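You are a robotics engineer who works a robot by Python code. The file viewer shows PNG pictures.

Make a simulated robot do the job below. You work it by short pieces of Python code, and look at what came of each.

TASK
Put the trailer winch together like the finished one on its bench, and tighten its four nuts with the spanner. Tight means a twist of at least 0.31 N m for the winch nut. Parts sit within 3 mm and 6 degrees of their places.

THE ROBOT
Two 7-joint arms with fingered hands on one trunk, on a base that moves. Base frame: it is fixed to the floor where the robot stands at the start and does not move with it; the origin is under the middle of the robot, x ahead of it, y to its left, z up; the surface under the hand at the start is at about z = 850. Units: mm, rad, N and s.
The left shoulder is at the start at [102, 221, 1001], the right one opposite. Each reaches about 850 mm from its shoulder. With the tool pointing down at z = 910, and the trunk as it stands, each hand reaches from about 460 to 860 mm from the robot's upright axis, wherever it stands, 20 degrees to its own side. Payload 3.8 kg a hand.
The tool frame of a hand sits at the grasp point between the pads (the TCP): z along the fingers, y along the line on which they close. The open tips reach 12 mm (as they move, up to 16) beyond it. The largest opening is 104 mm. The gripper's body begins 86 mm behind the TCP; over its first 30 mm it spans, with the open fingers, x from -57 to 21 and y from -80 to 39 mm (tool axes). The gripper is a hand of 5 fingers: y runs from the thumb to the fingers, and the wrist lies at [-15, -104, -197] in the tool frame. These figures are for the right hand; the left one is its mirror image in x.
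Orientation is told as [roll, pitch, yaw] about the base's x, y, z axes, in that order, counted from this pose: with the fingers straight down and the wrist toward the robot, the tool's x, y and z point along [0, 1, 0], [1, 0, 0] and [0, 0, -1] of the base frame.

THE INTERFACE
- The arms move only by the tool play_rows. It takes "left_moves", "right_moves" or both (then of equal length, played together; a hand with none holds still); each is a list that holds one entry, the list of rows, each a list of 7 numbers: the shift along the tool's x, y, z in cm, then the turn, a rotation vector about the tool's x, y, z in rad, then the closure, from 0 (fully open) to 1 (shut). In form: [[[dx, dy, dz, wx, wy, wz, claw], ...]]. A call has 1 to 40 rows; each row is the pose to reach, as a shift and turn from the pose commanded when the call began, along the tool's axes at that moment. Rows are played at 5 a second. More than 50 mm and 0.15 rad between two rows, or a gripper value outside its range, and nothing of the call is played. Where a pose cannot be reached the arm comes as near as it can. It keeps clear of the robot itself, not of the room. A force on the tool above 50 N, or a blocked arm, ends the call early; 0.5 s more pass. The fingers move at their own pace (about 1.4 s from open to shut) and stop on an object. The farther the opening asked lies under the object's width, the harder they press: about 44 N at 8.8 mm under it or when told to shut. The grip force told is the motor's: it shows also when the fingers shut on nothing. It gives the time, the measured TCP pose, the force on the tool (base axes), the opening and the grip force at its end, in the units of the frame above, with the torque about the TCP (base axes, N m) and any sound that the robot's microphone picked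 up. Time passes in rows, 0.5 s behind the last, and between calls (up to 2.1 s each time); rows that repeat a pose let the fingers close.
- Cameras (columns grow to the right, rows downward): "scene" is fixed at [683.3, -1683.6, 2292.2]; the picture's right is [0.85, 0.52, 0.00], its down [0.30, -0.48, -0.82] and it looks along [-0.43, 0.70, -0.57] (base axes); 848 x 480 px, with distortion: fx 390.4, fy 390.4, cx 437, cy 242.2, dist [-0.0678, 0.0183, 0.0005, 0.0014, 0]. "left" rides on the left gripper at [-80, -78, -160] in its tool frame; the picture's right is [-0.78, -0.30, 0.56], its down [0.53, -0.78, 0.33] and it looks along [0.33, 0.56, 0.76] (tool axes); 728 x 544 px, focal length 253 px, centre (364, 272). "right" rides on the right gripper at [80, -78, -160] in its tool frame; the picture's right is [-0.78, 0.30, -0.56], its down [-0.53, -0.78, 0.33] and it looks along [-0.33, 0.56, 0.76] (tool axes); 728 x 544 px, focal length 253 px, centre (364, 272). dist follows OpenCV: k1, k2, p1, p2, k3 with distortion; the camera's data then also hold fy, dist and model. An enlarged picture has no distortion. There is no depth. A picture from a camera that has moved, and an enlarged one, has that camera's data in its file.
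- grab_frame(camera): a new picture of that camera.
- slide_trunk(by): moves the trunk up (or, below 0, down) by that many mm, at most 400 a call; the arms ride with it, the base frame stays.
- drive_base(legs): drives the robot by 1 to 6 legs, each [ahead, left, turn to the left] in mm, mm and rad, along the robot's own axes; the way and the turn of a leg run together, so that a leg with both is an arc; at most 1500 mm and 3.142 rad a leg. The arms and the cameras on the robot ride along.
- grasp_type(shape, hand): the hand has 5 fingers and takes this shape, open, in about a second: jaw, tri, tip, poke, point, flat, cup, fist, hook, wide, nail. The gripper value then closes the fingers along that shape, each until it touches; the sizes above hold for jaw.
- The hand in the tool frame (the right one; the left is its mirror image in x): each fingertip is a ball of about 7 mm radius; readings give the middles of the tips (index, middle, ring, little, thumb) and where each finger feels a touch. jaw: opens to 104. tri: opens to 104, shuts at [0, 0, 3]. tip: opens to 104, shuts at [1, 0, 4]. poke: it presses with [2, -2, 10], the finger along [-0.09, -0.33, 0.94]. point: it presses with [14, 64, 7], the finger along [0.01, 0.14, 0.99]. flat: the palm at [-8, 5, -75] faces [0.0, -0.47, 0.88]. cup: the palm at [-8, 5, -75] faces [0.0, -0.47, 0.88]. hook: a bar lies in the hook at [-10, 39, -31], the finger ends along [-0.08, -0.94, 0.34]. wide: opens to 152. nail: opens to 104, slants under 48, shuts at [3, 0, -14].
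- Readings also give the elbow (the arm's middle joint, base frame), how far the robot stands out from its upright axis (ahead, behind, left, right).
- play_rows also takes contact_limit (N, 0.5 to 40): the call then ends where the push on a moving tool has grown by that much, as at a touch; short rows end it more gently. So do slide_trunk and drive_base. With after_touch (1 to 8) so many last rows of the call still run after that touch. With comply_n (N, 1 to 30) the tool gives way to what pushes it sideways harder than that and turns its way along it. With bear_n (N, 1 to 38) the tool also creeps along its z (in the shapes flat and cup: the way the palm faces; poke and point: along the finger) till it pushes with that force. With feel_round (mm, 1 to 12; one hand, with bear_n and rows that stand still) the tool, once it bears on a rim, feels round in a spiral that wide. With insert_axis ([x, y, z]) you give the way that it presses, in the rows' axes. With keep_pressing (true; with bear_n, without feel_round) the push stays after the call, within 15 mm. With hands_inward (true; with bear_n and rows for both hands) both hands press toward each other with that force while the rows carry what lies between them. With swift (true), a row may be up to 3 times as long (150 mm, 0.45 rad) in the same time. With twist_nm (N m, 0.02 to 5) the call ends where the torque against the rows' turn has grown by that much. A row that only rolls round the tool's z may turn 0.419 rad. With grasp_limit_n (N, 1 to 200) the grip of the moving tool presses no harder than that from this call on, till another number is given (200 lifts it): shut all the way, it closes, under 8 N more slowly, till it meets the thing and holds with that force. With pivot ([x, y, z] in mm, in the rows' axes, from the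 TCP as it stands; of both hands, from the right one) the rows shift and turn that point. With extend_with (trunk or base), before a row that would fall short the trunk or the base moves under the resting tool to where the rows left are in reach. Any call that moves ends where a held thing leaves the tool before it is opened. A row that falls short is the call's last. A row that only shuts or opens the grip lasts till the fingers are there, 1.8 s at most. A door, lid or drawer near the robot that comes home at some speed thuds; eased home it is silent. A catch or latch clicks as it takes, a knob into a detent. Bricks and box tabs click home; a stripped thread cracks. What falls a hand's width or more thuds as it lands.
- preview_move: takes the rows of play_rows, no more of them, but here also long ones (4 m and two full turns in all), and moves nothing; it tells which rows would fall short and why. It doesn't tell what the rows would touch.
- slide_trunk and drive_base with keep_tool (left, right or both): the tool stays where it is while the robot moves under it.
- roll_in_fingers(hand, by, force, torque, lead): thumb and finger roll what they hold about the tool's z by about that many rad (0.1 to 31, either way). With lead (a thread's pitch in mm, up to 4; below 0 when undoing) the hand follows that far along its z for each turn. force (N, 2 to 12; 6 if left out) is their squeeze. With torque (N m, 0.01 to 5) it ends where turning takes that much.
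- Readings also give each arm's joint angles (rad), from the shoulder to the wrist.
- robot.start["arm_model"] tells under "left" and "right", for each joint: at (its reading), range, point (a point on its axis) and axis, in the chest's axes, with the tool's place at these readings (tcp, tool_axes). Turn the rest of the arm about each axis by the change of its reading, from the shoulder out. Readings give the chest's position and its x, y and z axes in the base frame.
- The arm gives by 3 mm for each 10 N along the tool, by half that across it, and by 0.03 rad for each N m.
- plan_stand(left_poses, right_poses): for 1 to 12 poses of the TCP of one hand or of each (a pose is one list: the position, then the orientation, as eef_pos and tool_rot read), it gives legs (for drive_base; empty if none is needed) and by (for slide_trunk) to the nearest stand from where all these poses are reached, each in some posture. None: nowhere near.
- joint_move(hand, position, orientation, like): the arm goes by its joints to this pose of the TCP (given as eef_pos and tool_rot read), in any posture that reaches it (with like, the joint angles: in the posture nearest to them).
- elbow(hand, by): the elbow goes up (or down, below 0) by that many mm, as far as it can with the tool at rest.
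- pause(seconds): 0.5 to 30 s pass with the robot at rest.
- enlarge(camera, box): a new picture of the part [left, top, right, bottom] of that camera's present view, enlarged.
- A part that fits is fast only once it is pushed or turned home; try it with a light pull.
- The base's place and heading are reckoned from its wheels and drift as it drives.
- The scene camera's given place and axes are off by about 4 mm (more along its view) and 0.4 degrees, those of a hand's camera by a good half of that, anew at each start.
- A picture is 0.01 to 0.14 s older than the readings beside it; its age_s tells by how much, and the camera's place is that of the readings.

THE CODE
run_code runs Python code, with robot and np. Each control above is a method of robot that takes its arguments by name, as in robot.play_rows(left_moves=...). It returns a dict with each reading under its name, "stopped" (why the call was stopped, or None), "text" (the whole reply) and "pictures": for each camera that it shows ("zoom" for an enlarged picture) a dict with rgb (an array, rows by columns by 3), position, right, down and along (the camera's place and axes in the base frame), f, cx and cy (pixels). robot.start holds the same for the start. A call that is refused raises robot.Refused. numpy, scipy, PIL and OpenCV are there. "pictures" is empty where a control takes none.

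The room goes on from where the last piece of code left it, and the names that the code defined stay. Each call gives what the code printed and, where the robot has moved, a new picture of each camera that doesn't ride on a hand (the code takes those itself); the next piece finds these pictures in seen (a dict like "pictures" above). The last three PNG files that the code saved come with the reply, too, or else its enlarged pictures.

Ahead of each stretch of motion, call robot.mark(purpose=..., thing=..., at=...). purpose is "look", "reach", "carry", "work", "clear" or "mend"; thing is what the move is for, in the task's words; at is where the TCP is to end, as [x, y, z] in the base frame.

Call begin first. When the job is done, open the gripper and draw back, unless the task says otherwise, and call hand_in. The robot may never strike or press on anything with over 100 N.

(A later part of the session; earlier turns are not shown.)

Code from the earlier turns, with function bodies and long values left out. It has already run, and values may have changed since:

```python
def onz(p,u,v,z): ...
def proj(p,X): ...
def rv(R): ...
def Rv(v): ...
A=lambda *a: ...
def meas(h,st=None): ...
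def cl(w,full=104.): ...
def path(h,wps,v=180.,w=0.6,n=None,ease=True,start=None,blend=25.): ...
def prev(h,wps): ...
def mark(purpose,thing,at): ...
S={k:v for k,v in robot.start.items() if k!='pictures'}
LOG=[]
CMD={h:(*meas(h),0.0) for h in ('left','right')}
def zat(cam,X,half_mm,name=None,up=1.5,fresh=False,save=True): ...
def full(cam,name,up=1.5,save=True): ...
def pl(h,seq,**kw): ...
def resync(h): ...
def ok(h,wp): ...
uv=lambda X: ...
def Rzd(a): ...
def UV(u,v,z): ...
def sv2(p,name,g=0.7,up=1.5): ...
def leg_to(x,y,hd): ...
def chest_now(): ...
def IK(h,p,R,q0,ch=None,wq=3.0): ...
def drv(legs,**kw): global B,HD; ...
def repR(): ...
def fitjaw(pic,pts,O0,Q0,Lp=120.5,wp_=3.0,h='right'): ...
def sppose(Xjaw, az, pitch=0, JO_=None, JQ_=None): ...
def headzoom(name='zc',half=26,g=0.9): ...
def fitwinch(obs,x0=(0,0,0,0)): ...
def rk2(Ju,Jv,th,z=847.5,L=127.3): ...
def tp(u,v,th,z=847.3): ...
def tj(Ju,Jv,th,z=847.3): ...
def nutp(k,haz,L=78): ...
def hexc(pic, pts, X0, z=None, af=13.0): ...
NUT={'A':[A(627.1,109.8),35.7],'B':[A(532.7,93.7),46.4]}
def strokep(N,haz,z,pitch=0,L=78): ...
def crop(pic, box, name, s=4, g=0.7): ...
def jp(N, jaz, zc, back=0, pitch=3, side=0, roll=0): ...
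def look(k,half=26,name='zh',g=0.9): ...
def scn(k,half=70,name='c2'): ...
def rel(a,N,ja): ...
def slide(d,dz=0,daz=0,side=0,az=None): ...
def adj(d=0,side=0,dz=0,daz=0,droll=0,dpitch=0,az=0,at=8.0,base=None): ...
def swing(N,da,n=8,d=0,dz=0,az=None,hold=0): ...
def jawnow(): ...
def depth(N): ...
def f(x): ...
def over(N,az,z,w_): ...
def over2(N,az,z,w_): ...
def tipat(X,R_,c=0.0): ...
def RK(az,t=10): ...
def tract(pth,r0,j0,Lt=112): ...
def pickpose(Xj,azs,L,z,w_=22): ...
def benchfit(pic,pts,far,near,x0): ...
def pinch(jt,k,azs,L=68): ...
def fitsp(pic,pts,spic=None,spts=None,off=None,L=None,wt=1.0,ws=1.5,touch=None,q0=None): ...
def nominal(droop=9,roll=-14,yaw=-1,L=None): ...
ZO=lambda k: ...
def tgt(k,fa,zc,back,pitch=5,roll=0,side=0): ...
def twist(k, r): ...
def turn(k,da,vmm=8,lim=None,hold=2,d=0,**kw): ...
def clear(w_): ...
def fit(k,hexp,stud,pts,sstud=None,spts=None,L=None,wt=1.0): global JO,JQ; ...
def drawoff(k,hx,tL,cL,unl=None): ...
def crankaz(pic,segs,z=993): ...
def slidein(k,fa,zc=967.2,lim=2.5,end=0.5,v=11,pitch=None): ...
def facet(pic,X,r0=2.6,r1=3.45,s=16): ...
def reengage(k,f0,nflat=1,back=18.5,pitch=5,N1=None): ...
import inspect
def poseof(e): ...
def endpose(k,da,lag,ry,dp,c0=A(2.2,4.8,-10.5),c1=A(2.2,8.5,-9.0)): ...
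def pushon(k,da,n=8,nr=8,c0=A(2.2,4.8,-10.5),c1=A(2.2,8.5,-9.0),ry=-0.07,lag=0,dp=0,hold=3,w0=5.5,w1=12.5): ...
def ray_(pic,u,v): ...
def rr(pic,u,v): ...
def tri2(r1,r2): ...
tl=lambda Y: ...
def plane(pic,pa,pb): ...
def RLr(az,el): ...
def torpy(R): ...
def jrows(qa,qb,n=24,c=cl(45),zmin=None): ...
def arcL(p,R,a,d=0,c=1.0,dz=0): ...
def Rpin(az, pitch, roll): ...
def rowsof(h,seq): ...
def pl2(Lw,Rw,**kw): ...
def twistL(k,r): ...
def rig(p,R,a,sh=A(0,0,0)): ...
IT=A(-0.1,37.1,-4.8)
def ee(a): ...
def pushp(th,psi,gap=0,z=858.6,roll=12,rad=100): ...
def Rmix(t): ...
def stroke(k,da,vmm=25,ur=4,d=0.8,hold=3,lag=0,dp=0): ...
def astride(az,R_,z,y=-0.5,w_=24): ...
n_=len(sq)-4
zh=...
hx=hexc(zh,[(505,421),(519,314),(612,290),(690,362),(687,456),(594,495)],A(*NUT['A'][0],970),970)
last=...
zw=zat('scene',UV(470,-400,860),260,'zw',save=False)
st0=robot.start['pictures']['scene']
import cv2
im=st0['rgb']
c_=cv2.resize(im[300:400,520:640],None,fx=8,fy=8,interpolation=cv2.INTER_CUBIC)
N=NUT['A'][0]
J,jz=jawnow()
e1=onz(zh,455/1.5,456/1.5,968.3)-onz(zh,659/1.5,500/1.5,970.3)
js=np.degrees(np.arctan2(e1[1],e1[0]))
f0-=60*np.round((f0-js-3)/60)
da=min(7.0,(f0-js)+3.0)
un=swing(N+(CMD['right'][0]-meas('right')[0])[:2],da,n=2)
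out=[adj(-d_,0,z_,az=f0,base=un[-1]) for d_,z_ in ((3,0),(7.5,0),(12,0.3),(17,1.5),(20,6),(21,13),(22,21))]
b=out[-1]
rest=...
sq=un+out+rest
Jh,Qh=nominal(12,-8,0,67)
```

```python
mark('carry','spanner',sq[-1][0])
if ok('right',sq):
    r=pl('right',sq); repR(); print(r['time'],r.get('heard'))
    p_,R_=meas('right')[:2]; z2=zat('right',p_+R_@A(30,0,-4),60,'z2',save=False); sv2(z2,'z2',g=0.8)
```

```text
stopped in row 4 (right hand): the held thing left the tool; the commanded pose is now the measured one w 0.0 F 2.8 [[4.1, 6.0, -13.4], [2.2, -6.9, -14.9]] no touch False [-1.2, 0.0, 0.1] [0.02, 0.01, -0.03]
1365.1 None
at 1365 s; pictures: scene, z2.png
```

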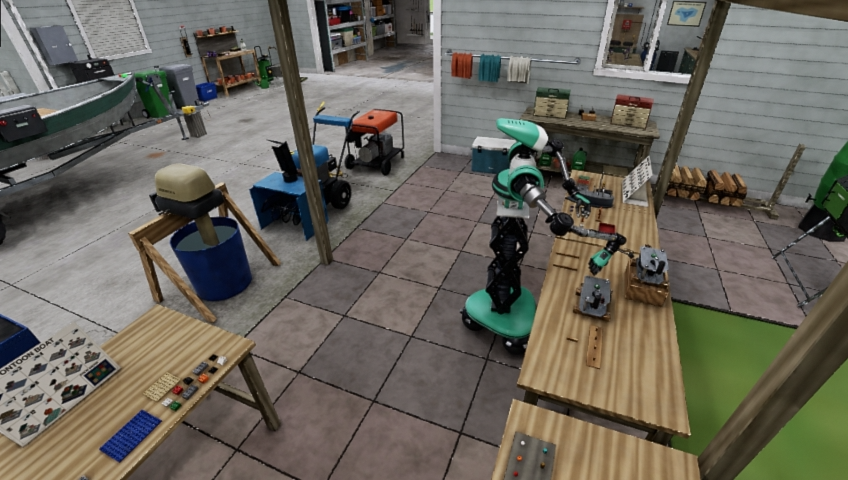

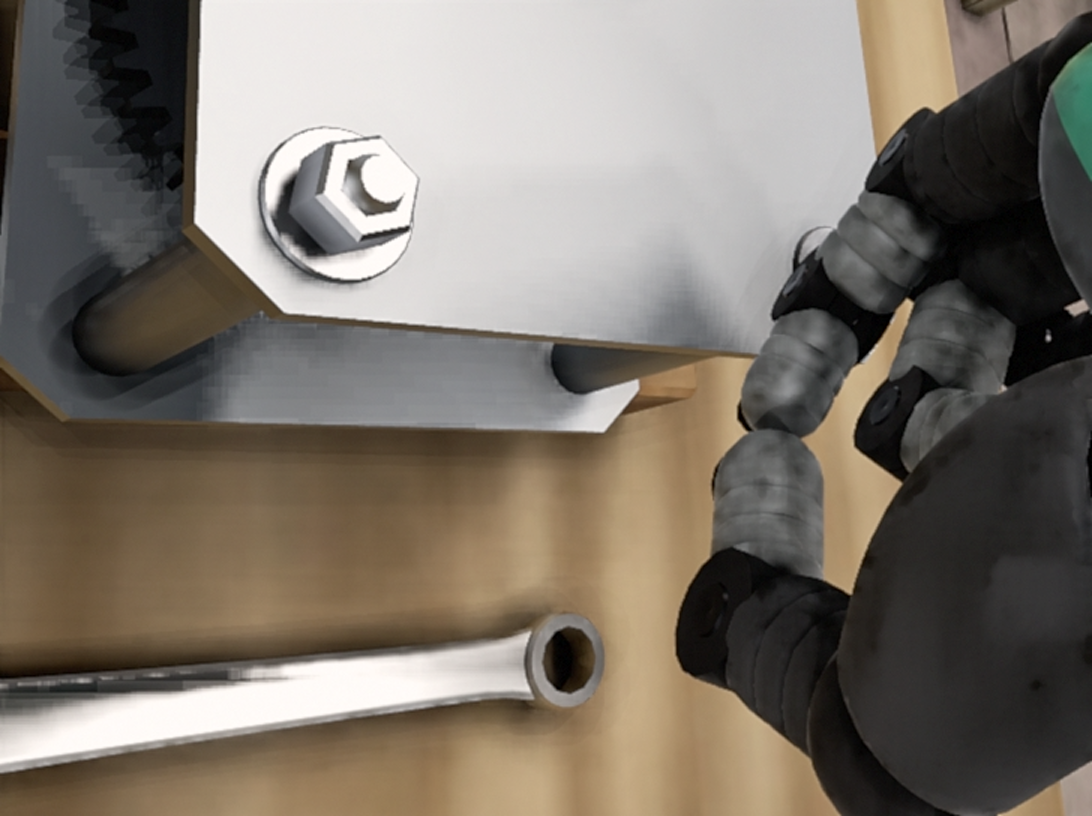

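```python
zh=zat('right',A(*NUT['A'][0],968),20,'zh',save=False); sv2(zh,'zh',g=0.8)
fr=full('right','fr')
z3=zat('scene',A(560,100,900),120,'z3',save=False); sv2(z3,'z3',g=0.85)
print(meas('right')[0],S['text'][-200:])
```

```text
[557.1 132.5 965.9] , 1350.4]
chest axes: [[0.9283, 0.3719, -0.0045], [-0.3719, 0.9283, 0.0], [0.0042, 0.0017, 1.0]]
stopped in row 4 (right hand): the held thing left the tool; the commanded pose is now the measured one
at 1365 s; pictures: zh.png, fr.png, z3.png
```

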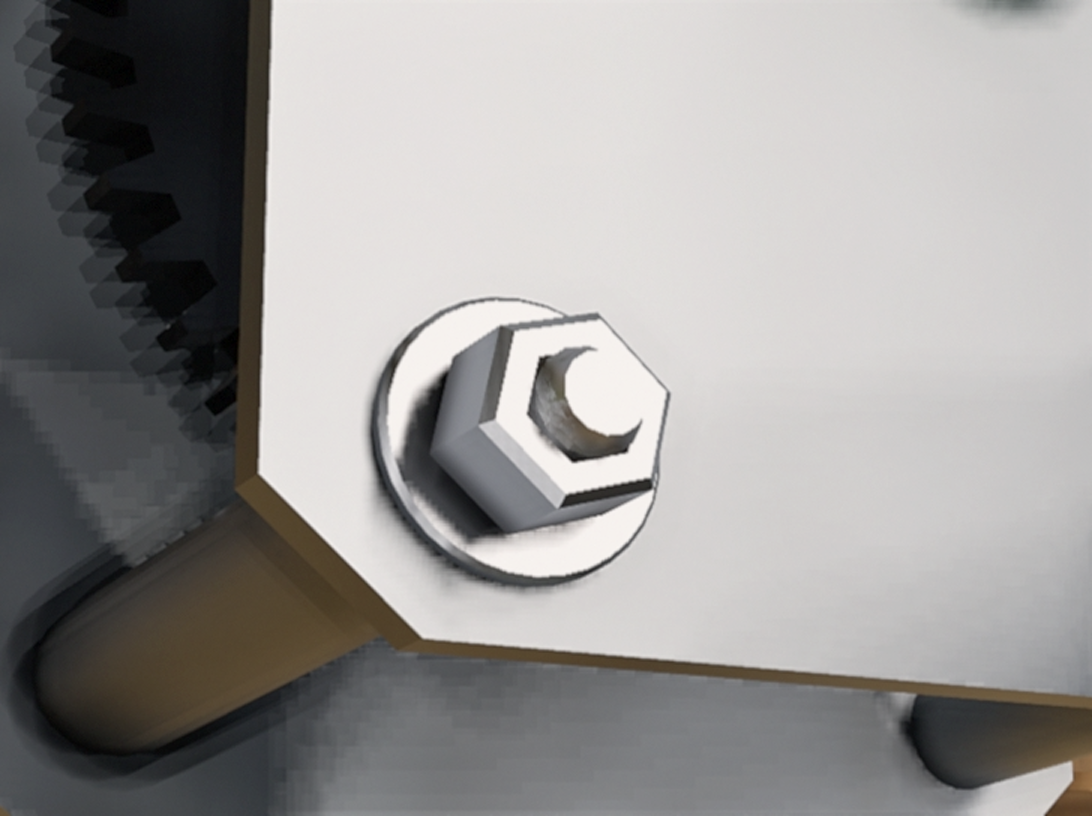

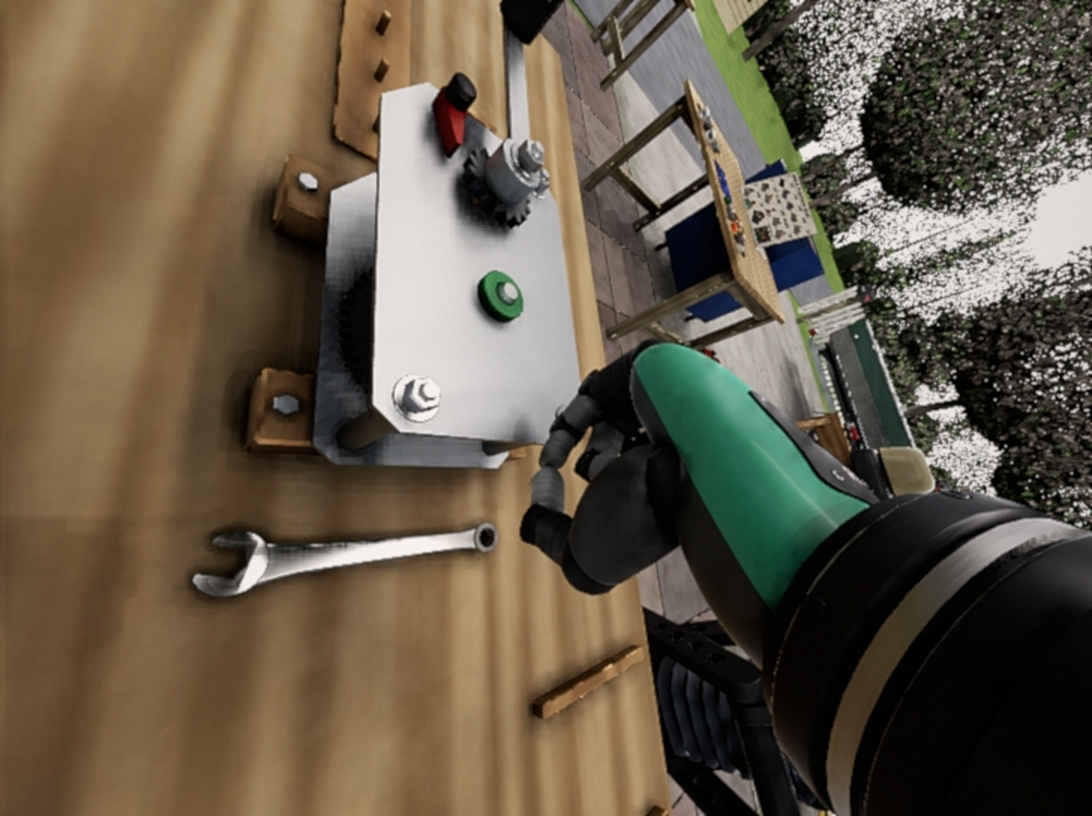

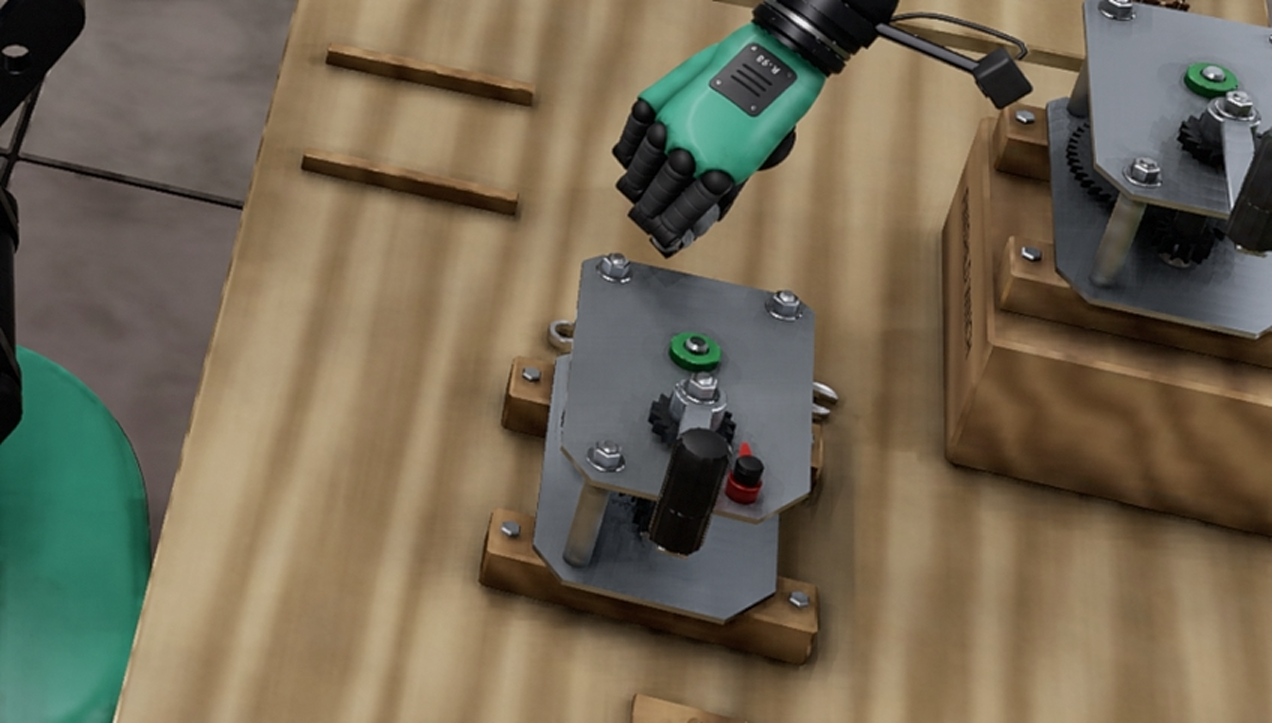

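```python
print('A',hexc(zh,[(479,425),(500,325),(598,313),(669,391),(652,490),(557,508)],A(*NUT['A'][0],970),970))
Jc=onz(fr,228/1.5,564/1.5,855.9); Rc=onz(fr,486/1.5,537/1.5,858.5); print(Jc,Rc,np.linalg.norm(Jc-Rc),np.degrees(np.arctan2(*(Jc-Rc)[1::-1])),uv(Jc),uv(Rc))
print('plate edge',np.round(uv(onz(fr,335/1.5,461/1.5,880))),np.round(uv(onz(fr,500/1.5,467/1.5,880))),'cover edge',np.round(uv(onz(fr,397/1.5,431/1.5,961.5))),np.round(uv(onz(fr,540/1.5,443/1.5,961.5))))
zc=zat('right',A(602,-60,1000),110,'zc',save=False); sv2(zc,'zc',g=0.9)
```

```text
A (array([625.467, 110.997, 970.   ]), np.float64(27.884828055256246), np.float64(3.0))
[657.732 176.714 855.9  ] [509.077 154.333 858.5  ] 150.3526154087715 8.561932338097318 [678.426  59.815] [528.143  63.588]
plate edge [641.  13.] [528.  14.] cover edge [643.  15.] [564.  15.]
(pic, segs, z=993)
at 1365 s; pictures: zc.png
```

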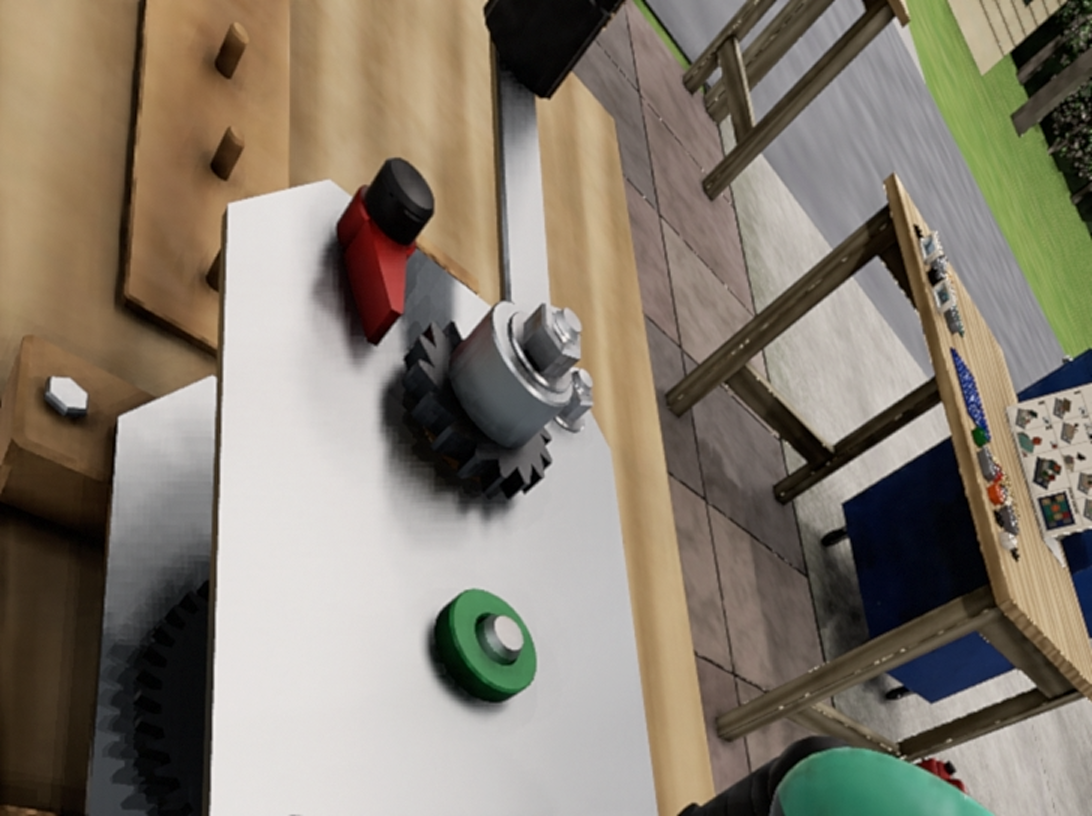

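```python
Rc=onz(z2,570/1.5,660/1.5,858.9); print(Rc,uv(Rc))
Rk=Rpin(0,0,18)
def ringp(X,z,R1=Rk): return (A(X[0],X[1],z)-R1@IT,R1,cl(60))
resync('right'); p0,R0,_=CMD['right']
ap=path('right',[(UV(552,85,968),R0@Rv(rv(R0.T@Rk)*0.4),cl(40)),(ringp(Rc+UV(0,8,0),915)[0],Rk,cl(60)),ringp(Rc,872)],v=110,w=0.5,blend=20)
dn=[ringp(Rc,z) for z in (867,863.5,861)]
print([(np.round(uv(w_[0])).astype(int).tolist(),int(w_[0][2])) for w_ in ap+dn])
mark('mend','spanner',dn[-1][0])
if ok('right',ap+dn):
    r=pl('right',ap); 
    p_,R_=meas('right')[:2]; print((p_+R_@A(*S['right_fingertips'][0])).round(1))
    z2=zat('right',Rc+A(0,0,5),35,'z2',save=False); sv2(z2,'z2',g=0.8); print(proj(z2,Rc).ravel()*1.5, proj(z2,p_+R_@A(*S['right_fingertips'][0])).ravel()*1.5)
```

```text
[508.12  154.553 858.9  ] [527.238  63.971]
[([571, 38], 966), ([567, 48], 967), ([560, 65], 967), ([553, 80], 964), ([547, 91], 955), ([542, 98], 941), ([537, 104], 927), ([534, 105], 910), ([534, 103], 893), ([534, 101], 882), ([534, 100], 878), ([534, 100], 873), ([534, 100], 870), ([534, 100], 867)]
[507.5 155.3 873. ]
[535.125 395.529] [606.1   396.802]
at 1368 s; pictures: scene, z2.png
```

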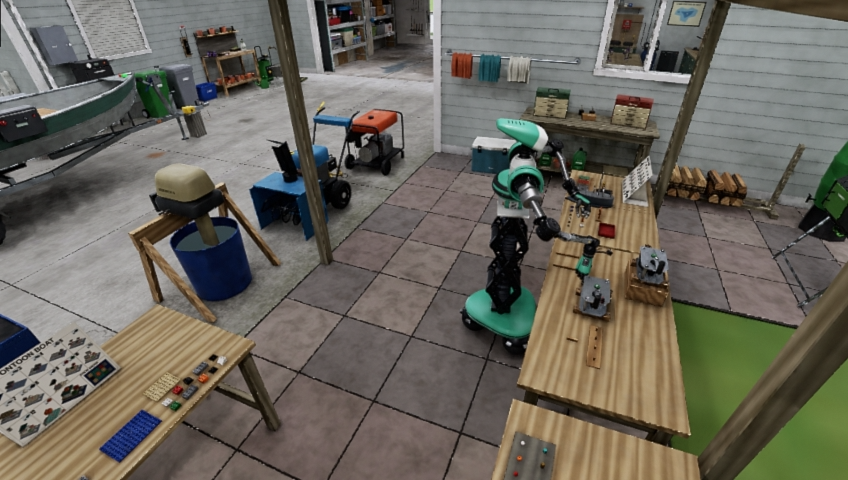

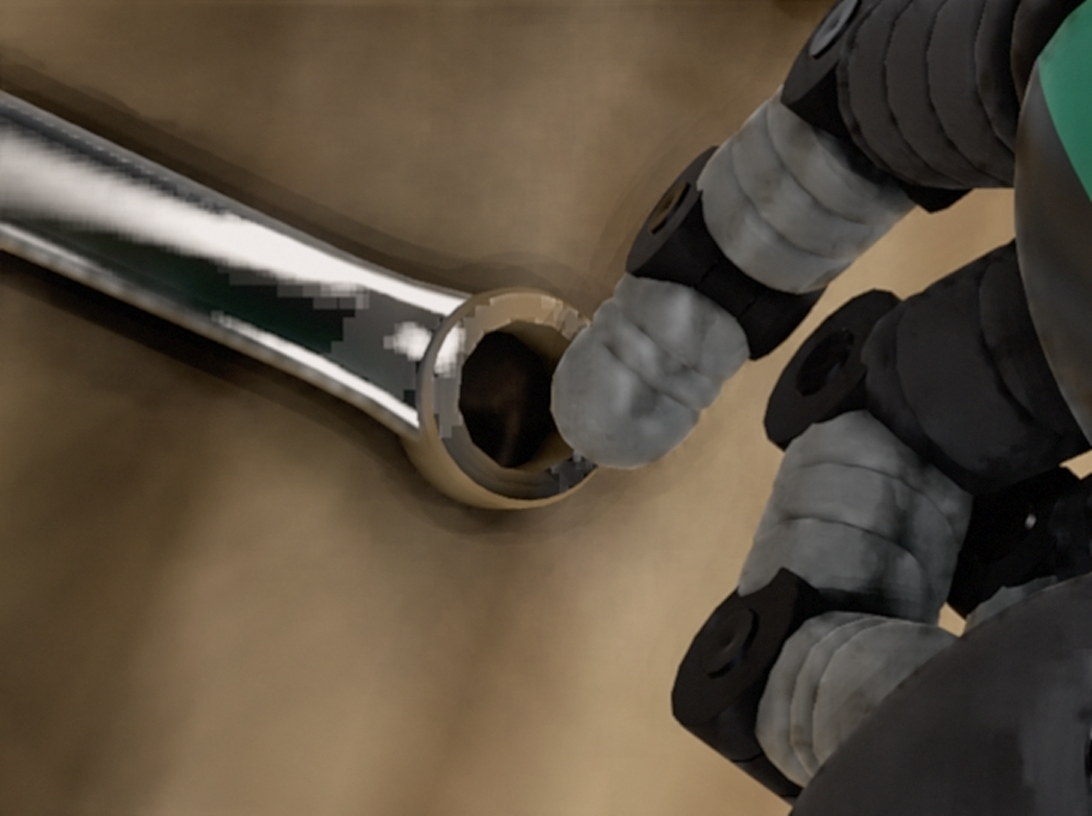

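```python
r=pl('right',dn,contact_limit=1.8); repR(); p_,R_=meas('right')[:2]; tip=p_+R_@A(*S['right_fingertips'][0]); print(tip.round(1))
if tip[2]<866:
    p0,R0,c0=CMD['right']; p0=A(p0[0],p0[1],max(p0[2],p_[2]-0.5)); Rn=UV(470,108,0); D=A(Rn[0]-Rc[0],Rn[1]-Rc[1],0)
    # trailing jaw
    Jt=Jc.copy()*A(1,1,0)
    for t in np.linspace(0,1,60):
        Rt=Rc*A(1,1,0)+D*t; e=Jt-Rt; Jt=Rt+150*e/np.linalg.norm(e)
    azn=np.degrees(np.arctan2(e[1],e[0])); print(Jt,azn)
    sq=[(p0+D*s,R0,c0) for s in (0.05,0.16,0.31,0.48,0.65,0.8,0.92,1.0)]
    hv=pickpose(Jt,azn,68,861); b=sq[-1]
    sq+=[(b[0]+A(0,0,7),R0,c0)]+path('right',[(b[0]+A(8,0,14),R0,cl(55)),(0.5*(b[0]+hv[0])+A(0,0,14),R0@Rv(rv(R0.T@hv[1])*0.6),cl(35)),hv],v=90,w=0.5,blend=12,start=(b[0]+A(0,0,7),R0,c0))
    mark('mend','spanner',hv[0])
    if ok('right',sq):
        r=pl('right',sq); repR(); print(r['time'])
        p_,R_=meas('right')[:2]; zsp=zat('right',p_+R_@A(35,0,8),62,'zsp',save=False); sv2(zsp,'zsp',g=0.8)
```

```text
stopped in row 3 (right hand): the force on the tool changed by as much as was asked; the commanded pose now lies on the row's line, as far along as the tool got w 59.8 F 0.0 [[-0.7, 36.1, -5.2], [-0.3, -38.8, -6.5]] [[-5.1, 36.2, 3.2], None, None, None, None] False [0.5, 0.0, 0.6] [-0.04, 0.03, 0.0]
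[507.9 154.9 866.4]
at 1369 s; pictures: scene
```

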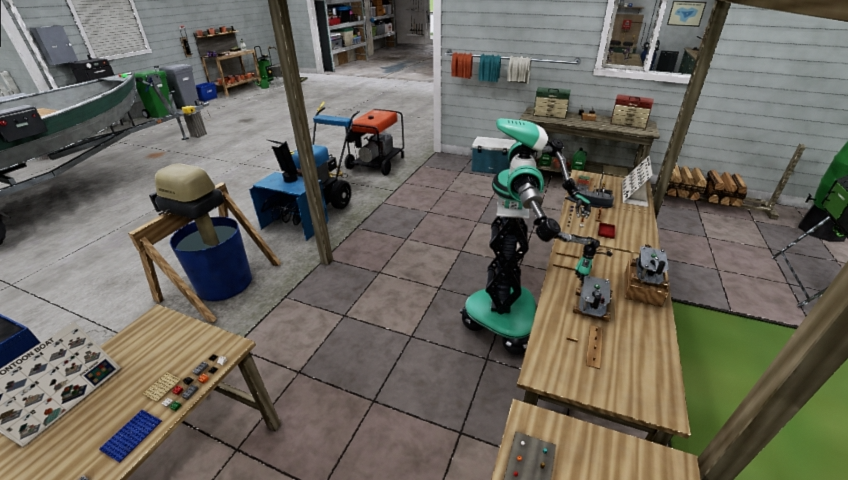

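```python
z2=zat('right',Rc+A(0,0,3),25,'z2',save=False); sv2(z2,'z2',g=0.8)
zl=zat('left',Rc+A(0,0,3),50,'zl',save=False); sv2(zl,'zl',g=0.8)
print((p_+R_@A(*S['right_touch'][0])).round(1),CMD['right'][0],p_)
```

```text
[503.5 157.4 858.4] [508.  191.4 872.5] [508.8 190.9 872.5]
at 1369 s; pictures: z2.png, zl.png
```

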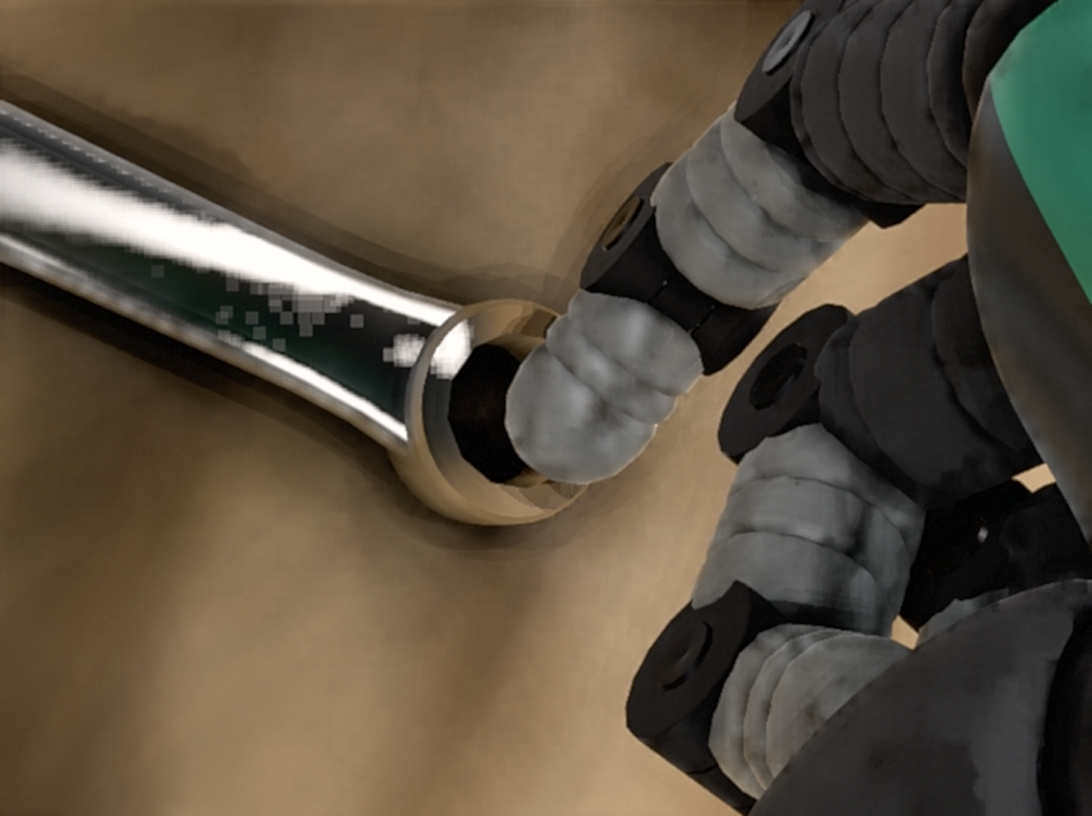

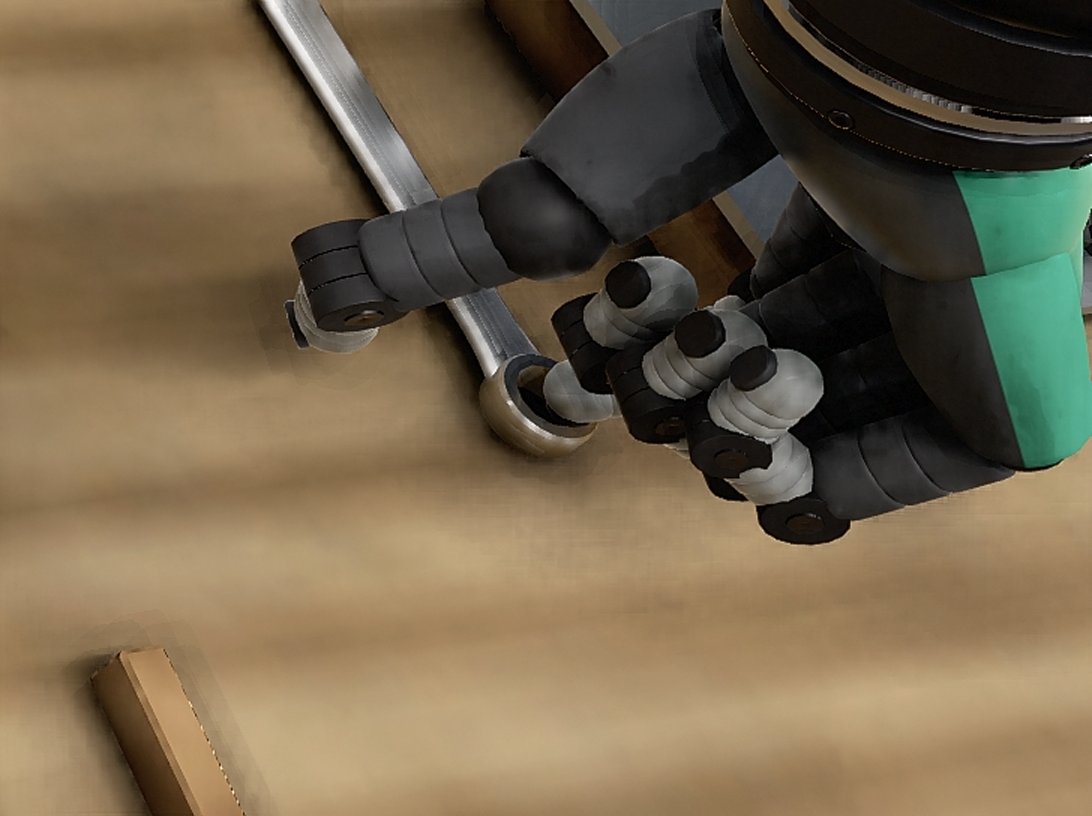

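```python
p0,R0,c0=CMD['right']; p1=p0+A(2.0,-0.5,-0.8); p2=p0+A(1.5,-0.5,-2.8)
Rn=UV(470,108,0); D=A(Rn[0]-Rc[0],Rn[1]-Rc[1],0); Jt=Jc.copy()*A(1,1,0)
for t in np.linspace(0,1,60):
    Rt=Rc*A(1,1,0)+D*t; e=Jt-Rt; Jt=Rt+150*e/np.linalg.norm(e)
azn=np.degrees(np.arctan2(e[1],e[0])); print(Jt,azn)
sq=[(p1,R0,c0),(p2,R0,c0)]+[(p2+D*s,R0,c0) for s in (0.04,0.14,0.29,0.46,0.63,0.79,0.92,1.0)]
hv=pickpose(Jt,azn,68,861); b=sq[-1]
sq+=[(b[0]+A(0,0,7),R0,c0)]+path('right',[(b[0]+A(8,0,14),R0,cl(55)),(0.5*(b[0]+hv[0])+A(0,0,14),R0@Rv(rv(R0.T@hv[1])*0.6),cl(35)),hv],v=90,w=0.5,blend=12,start=(b[0]+A(0,0,7),R0,c0))
mark('mend','spanner',hv[0])
if ok('right',sq):
    r=pl('right',sq); repR(); print(r['time'])
    p_,R_=meas('right')[:2]; zsp=zat('right',p_+R_@A(35,0,8),62,'zsp',save=False); sv2(zsp,'zsp',g=0.8)
```

```text
[593.573 175.344   0.   ] -4.830100637141922
None w 23.7 F 3.8 [[3.8, 16.3, -13.4], [1.3, -19.4, -14.7]] no touch False [0.4, -0.5, 0.6] [0.0, -0.02, 0.02]
1373.1
at 1373 s; pictures: scene, zsp.png
```

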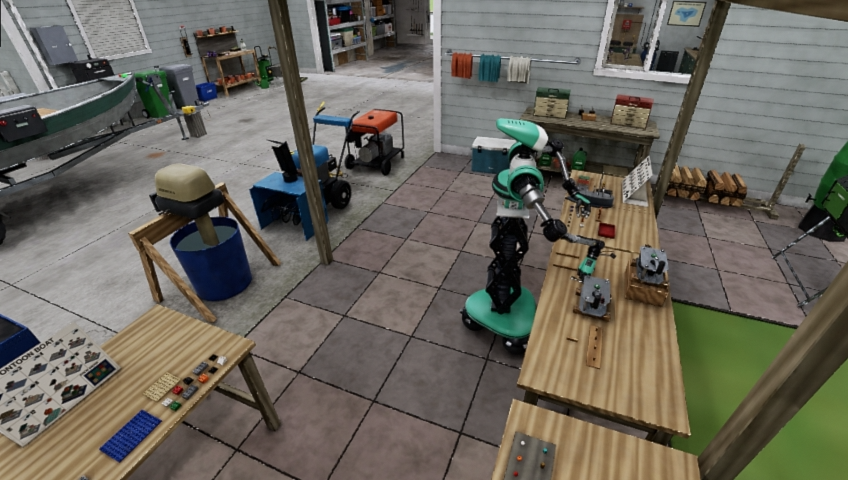

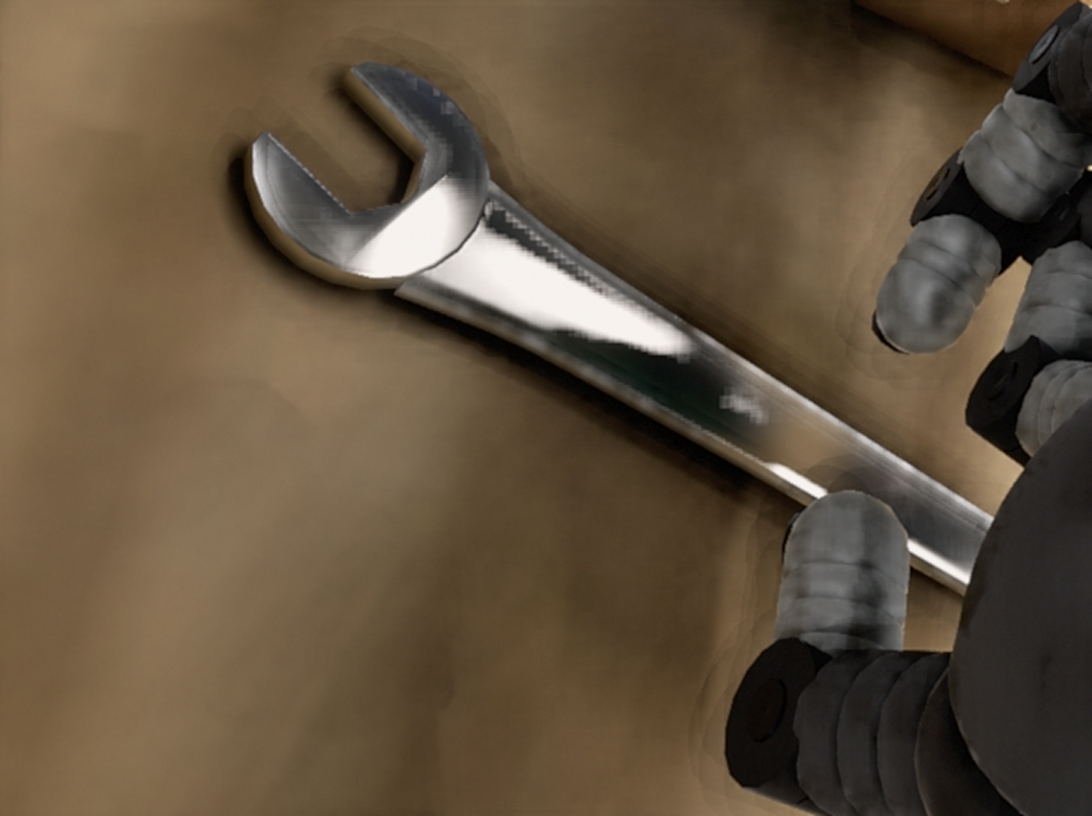

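```python
SG=-1
jt,kk,azs,Oj,jaz=benchfit(zsp,dict(tL=(267,134),cL=(348,211),cR=(424,152),tR=(350,70)),[(700,330),(850,427),(990,515)],[(640,412),(790,496),(962,594)],[Jt[0],Jt[1],azn-15])
if abs(azs-azn)<8 and abs(np.polyval(kk,4))<6:
    okp=pinch(jt,kk,azs); print(okp,S['time'])
    p_,R_=meas('right')[:2]; zsp=zat('right',p_+R_@A(30,0,-8),55,'zsp',save=False); sv2(zsp,'zsp',g=0.8)
```

```text
jaw [593.9 169.9 -21.5] [-1.  -2.7  0.8  2.7  1.2 -1.  -0.8  1. ] in tool [73.2  2.8  4.7] mid line [0.002 0.672] at jaw 0.8 shank az -5.2
[522.6 177.2 843.5]
[522.5 177.7 844. ]
None w 8.9 F 4.7 [[4.1, 10.0, -14.3], [3.8, -12.8, -16.0]] [[3.8, 6.2, -10.0], None, None, None, [2.9, -8.2, -10.5]] False [-0.3, -0.6, 2.3] [0.02, -0.01, 0.0]
True 1376.9
at 1377 s; pictures: scene, zsp.png
```

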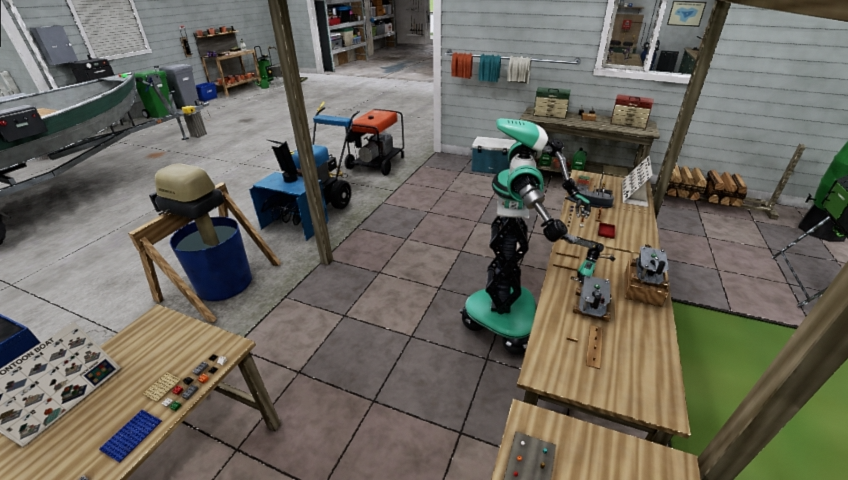

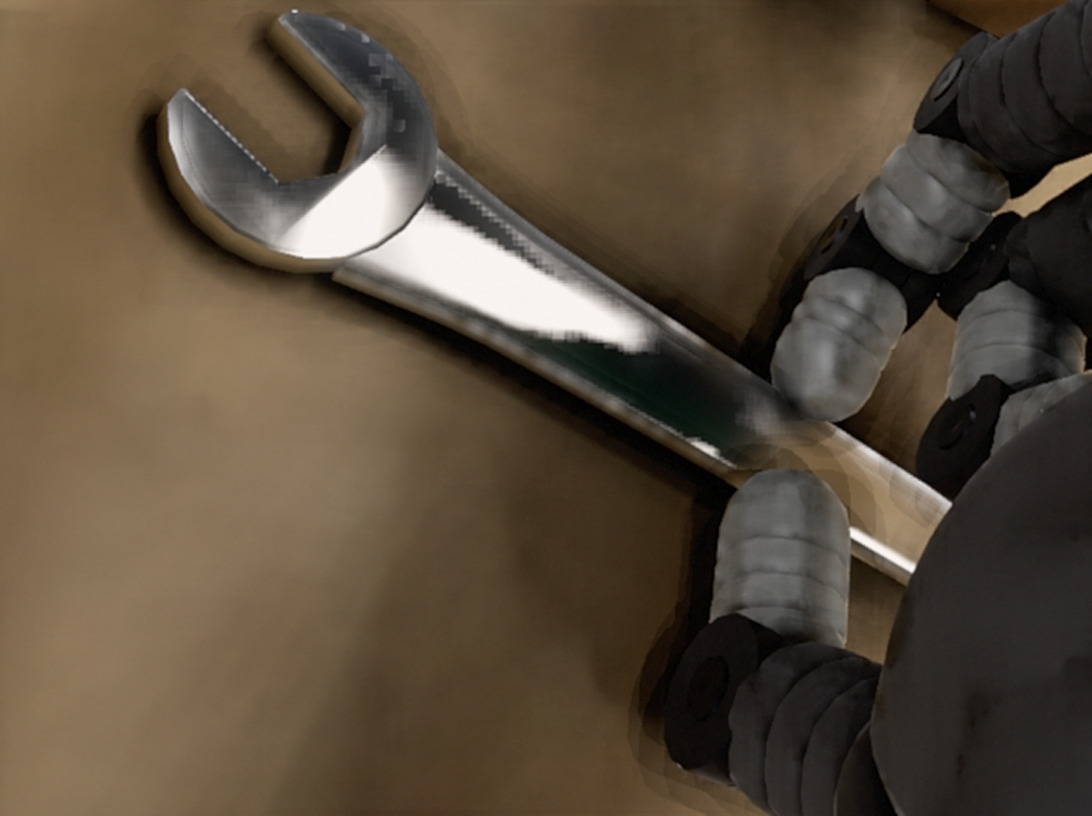

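```python
JO,JQ=nominal(12,-12,0,67.3)
p0,R0,_=CMD['right']; lift=[(p0+A(0,0,d),R0,1.0) for d in (7,15,23,31)]
rest=path('right',[(UV(470,85,884),Rpin(14,5,0),1.0),(UV(432,30,884),Rpin(44,6,0),1.0),(UV(425,-70,884),Rpin(58,6,0),1.0)],v=130,w=0.55,blend=30,start=lift[-1])
sq=lift+rest
for w_ in rest[::2]+rest[-1:]:
    J_=w_[0]+w_[1]@JO; Rg=J_+w_[1]@JQ@A(-144.9,-38.8,-2.75); print(np.round(uv(w_[0])).astype(int),int(w_[0][2]),'jaw',np.round(uv(J_)).astype(int),int(J_[2]),'ring',np.round(uv(Rg)).astype(int),int(Rg[2]))
mark('carry','spanner',sq[-1][0])
if ok('right',sq):
    r=pl('right',sq); repR(); print(r['time'],r.get('heard'),S['right_joint angles'])
    p_,R_=meas('right')[:2]; z2=zat('right',p_+R_@A(30,0,-4),70,'z2',save=False); sv2(z2,'z2',g=0.8)
```

```text
[541  85] 873 jaw [610  70] 871 ring [467 106] 899
[507  85] 878 jaw [578  81] 879 ring [430  94] 900
[470  79] 883 jaw [540  89] 886 ring [392  73] 902
[452  59] 884 jaw [518  84] 888 ring [377  37] 902
[437  35] 884 jaw [497  73] 888 ring [368  -2] 901
[430  -4] 884 jaw [483  43] 888 ring [367 -51] 901
[426 -51] 884 jaw [474   1] 888 ring [ 369 -106] 901
[425 -70] 884 jaw [470 -15] 888 ring [ 371 -127] 901
[425 -70] 884 jaw [470 -15] 888 ring [ 371 -127] 901
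None w 5.8 F 6.1 [[3.2, 9.3, -12.7], [3.2, -13.7, -15.4]] [[3.3, 4.1, -10.1], None, None, None, [0.5, -7.8, -7.3]] False [-0.1, -0.6, -0.2] [-0.03, -0.01, 0.02]
1380.9 None [0.515, 1.705, -1.562, 2.0, 0.045, -0.747, 2.388]
at 1381 s; pictures: scene, z2.png
```

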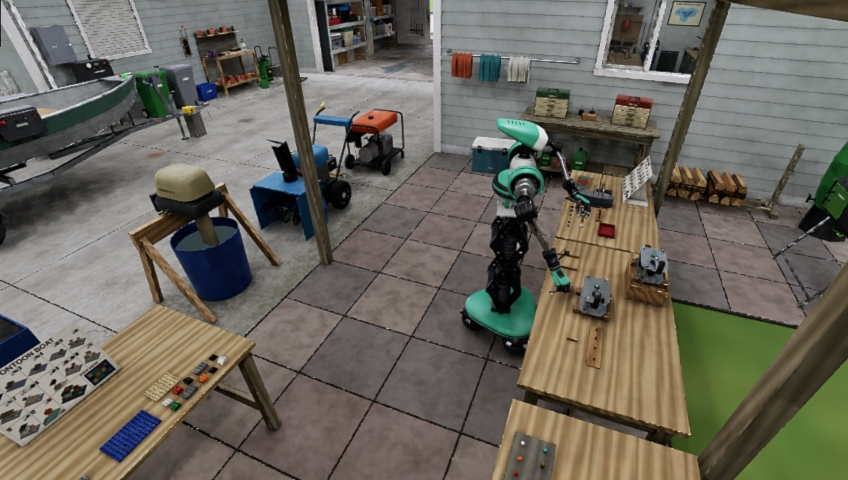

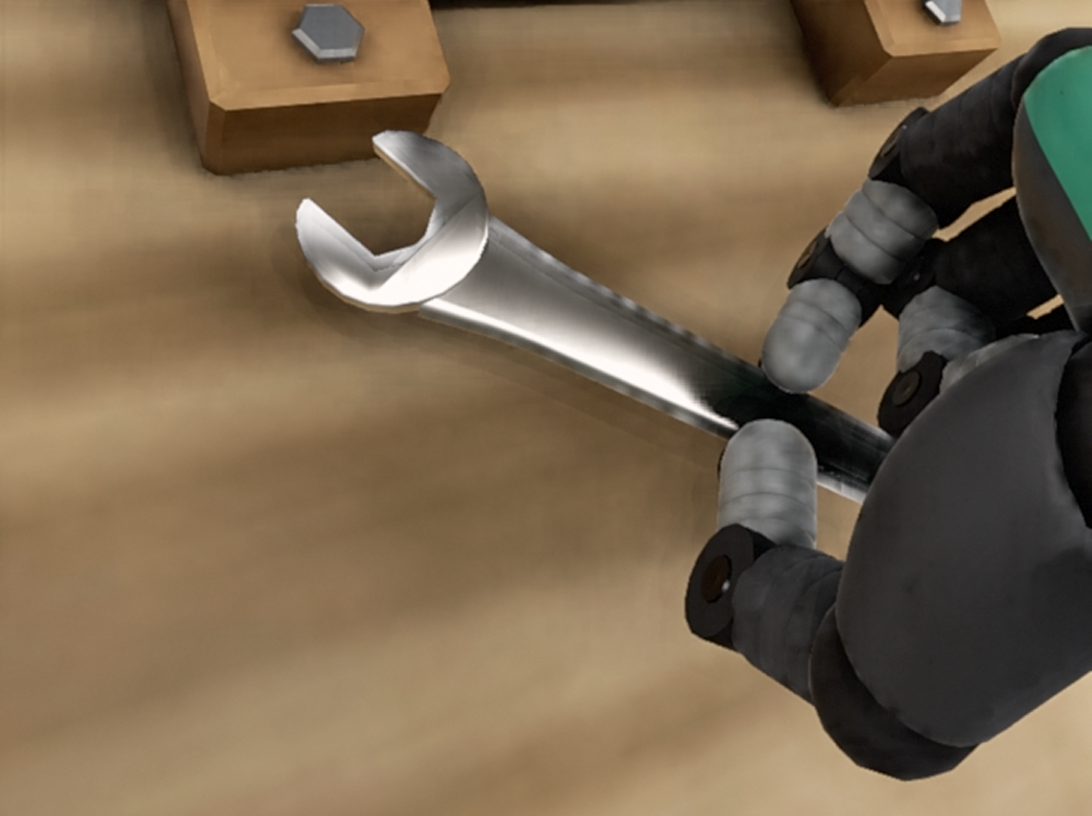

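```python
ch=chest_now(); sh=UV(0,-300,0); c2=(ch[0]+sh,ch[1]); q=A(*S['right_joint angles'])
Jf=UV(526,-558,0); fin=pickpose(Jf,10,68,844)
for t in (0.25,0.5,0.75,1):
    pp_=CMD['right'][0]+sh+(fin[0]-CMD['right'][0]-sh)*t; Rr_=CMD['right'][1]@Rv(rv(CMD['right'][1].T@fin[1])*t); q,e1,e2=IK('right',pp_,Rr_,q,ch=c2); print(q.round(2),round(e1,1))
hd=S['robot x, y, heading'][2]; leg=(Rzd(-np.degrees(hd))@sh)[:2]; print(leg)
if e1<0.5:
    mark('carry','spanner',CMD['right'][0]+sh)
    r=drv([[float(leg[0]),float(leg[1]),0.0]]); repR(); print(S['time'],S['robot x, y, heading'],S.get('heard'),uv(meas('right')[0]),(CMD['right'][0]-meas('right')[0]).round(1))
    p_,R_=meas('right')[:2]; fr=full('right','fr')
```

```text
[ 0.53  1.67 -1.54  1.87  0.24 -0.77  2.37] 0.0
[ 0.55  1.61 -1.52  1.7   0.45 -0.79  2.33] 0.0
[ 0.57  1.53 -1.5   1.49  0.67 -0.82  2.25] 0.0
[ 0.59  1.41 -1.47  1.22  0.88 -0.86  2.14] 0.0
[ -60.032 -293.932]
None [53.1   88.5    0.376] uv [67.7 77.9] None
None w 5.8 F 5.5 [[3.2, 9.3, -12.7], [3.2, -13.7, -15.4]] [[3.1, 3.6, -10.3], None, None, None, [-0.5, -7.9, -7.0]] False [-0.5, 0.3, -0.5] [-0.01, -0.01, 0.01]
1384.1 [53.1, 88.5, 0.376] thud, thud [ 424.256 -372.531] [-0.1  1.   0.5]
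at 1384 s; pictures: scene, fr.png
```

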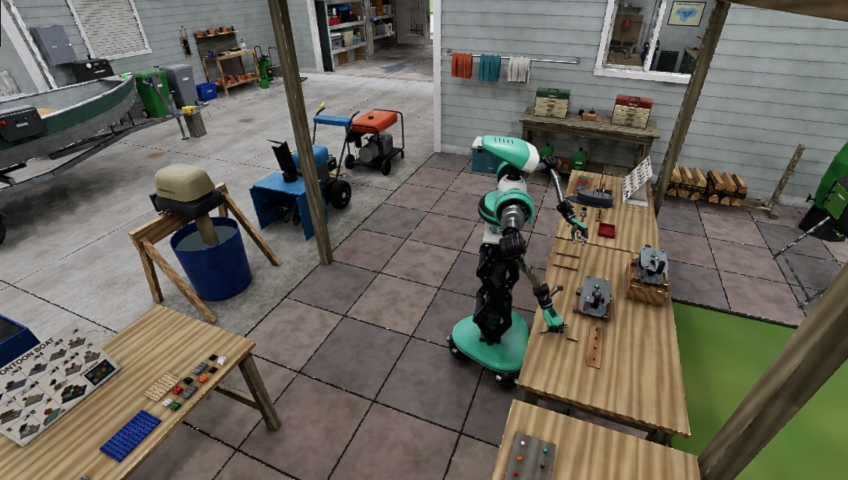

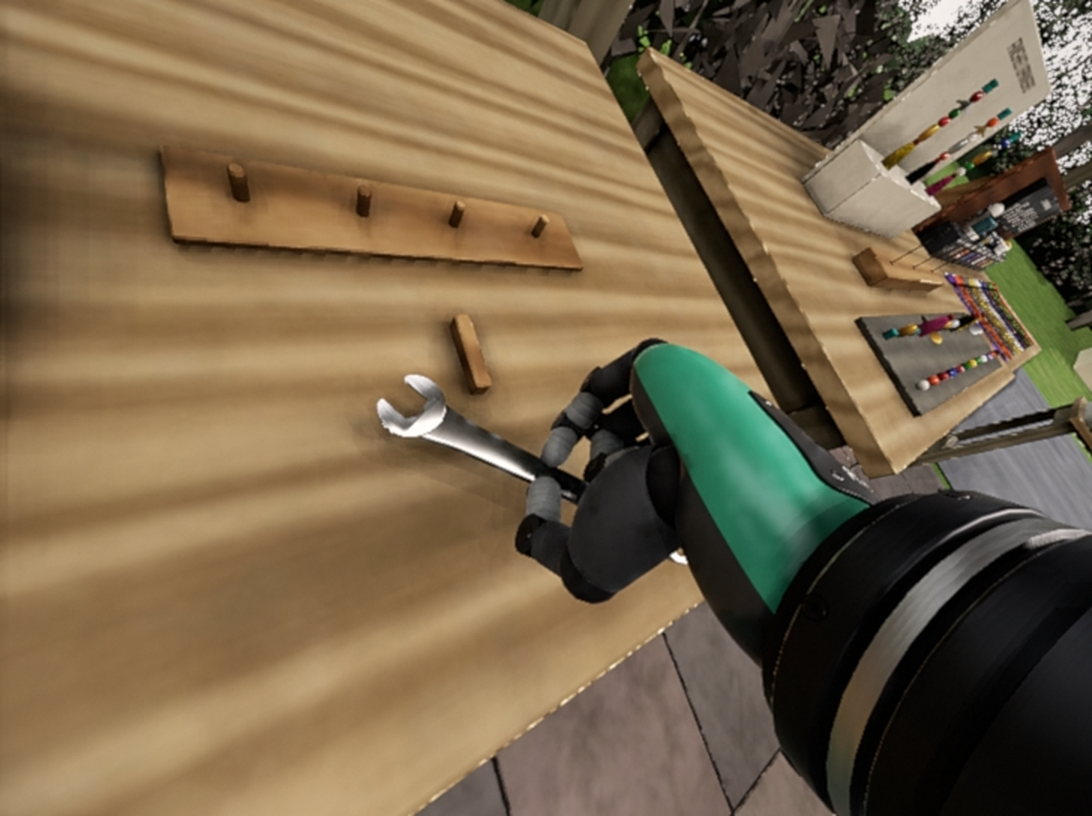

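```python
Jf=UV(530,-558,0); Rf=Rpin(10,5,4); Tf=pickpose(Jf,10,68,844)[0]
sq=path('right',[(UV(445,-480,884),Rpin(28,6,2),1.0),(A(Tf[0],Tf[1],862),Rf,1.0)],v=130,w=0.55,blend=25)
dn=[(A(Tf[0],Tf[1],z),Rpin(10,pt,4),1.0) for z,pt in ((856,4),(851,2),(847.5,1),(845.5,0))]
mark('carry','spanner',dn[-1][0])
if ok('right',sq+dn):
    r=pl('right',sq); repR()
    if not r['stopped']:
        r=pl('right',dn,contact_limit=2); repR(); print(meas('right')[0],r.get('heard'))
    p_,R_=meas('right')[:2]; z2=zat('right',p_+R_@A(20,0,-4),75,'z2',save=False); sv2(z2,'z2',g=0.8)
```

```text
None w 5.7 F 5.9 [[3.2, 9.3, -12.7], [3.2, -13.7, -15.4]] [[4.1, 4.6, -9.9], None, None, None, [-0.2, -8.3, -6.8]] False [0.2, 0.4, -0.9] [-0.01, 0.0, 0.01]
None w 5.6 F 5.9 [[2.8, 9.6, -13.1], [3.2, -13.7, -15.4]] [[2.0, 5.3, -10.0], None, None, None, [1.0, -8.6, -6.8]] False [-0.3, -0.1, 1.0] [0.01, -0.02, -0.06]
[ 546.4 -472.5  845.6] None
at 1388 s; pictures: scene, z2.png
```

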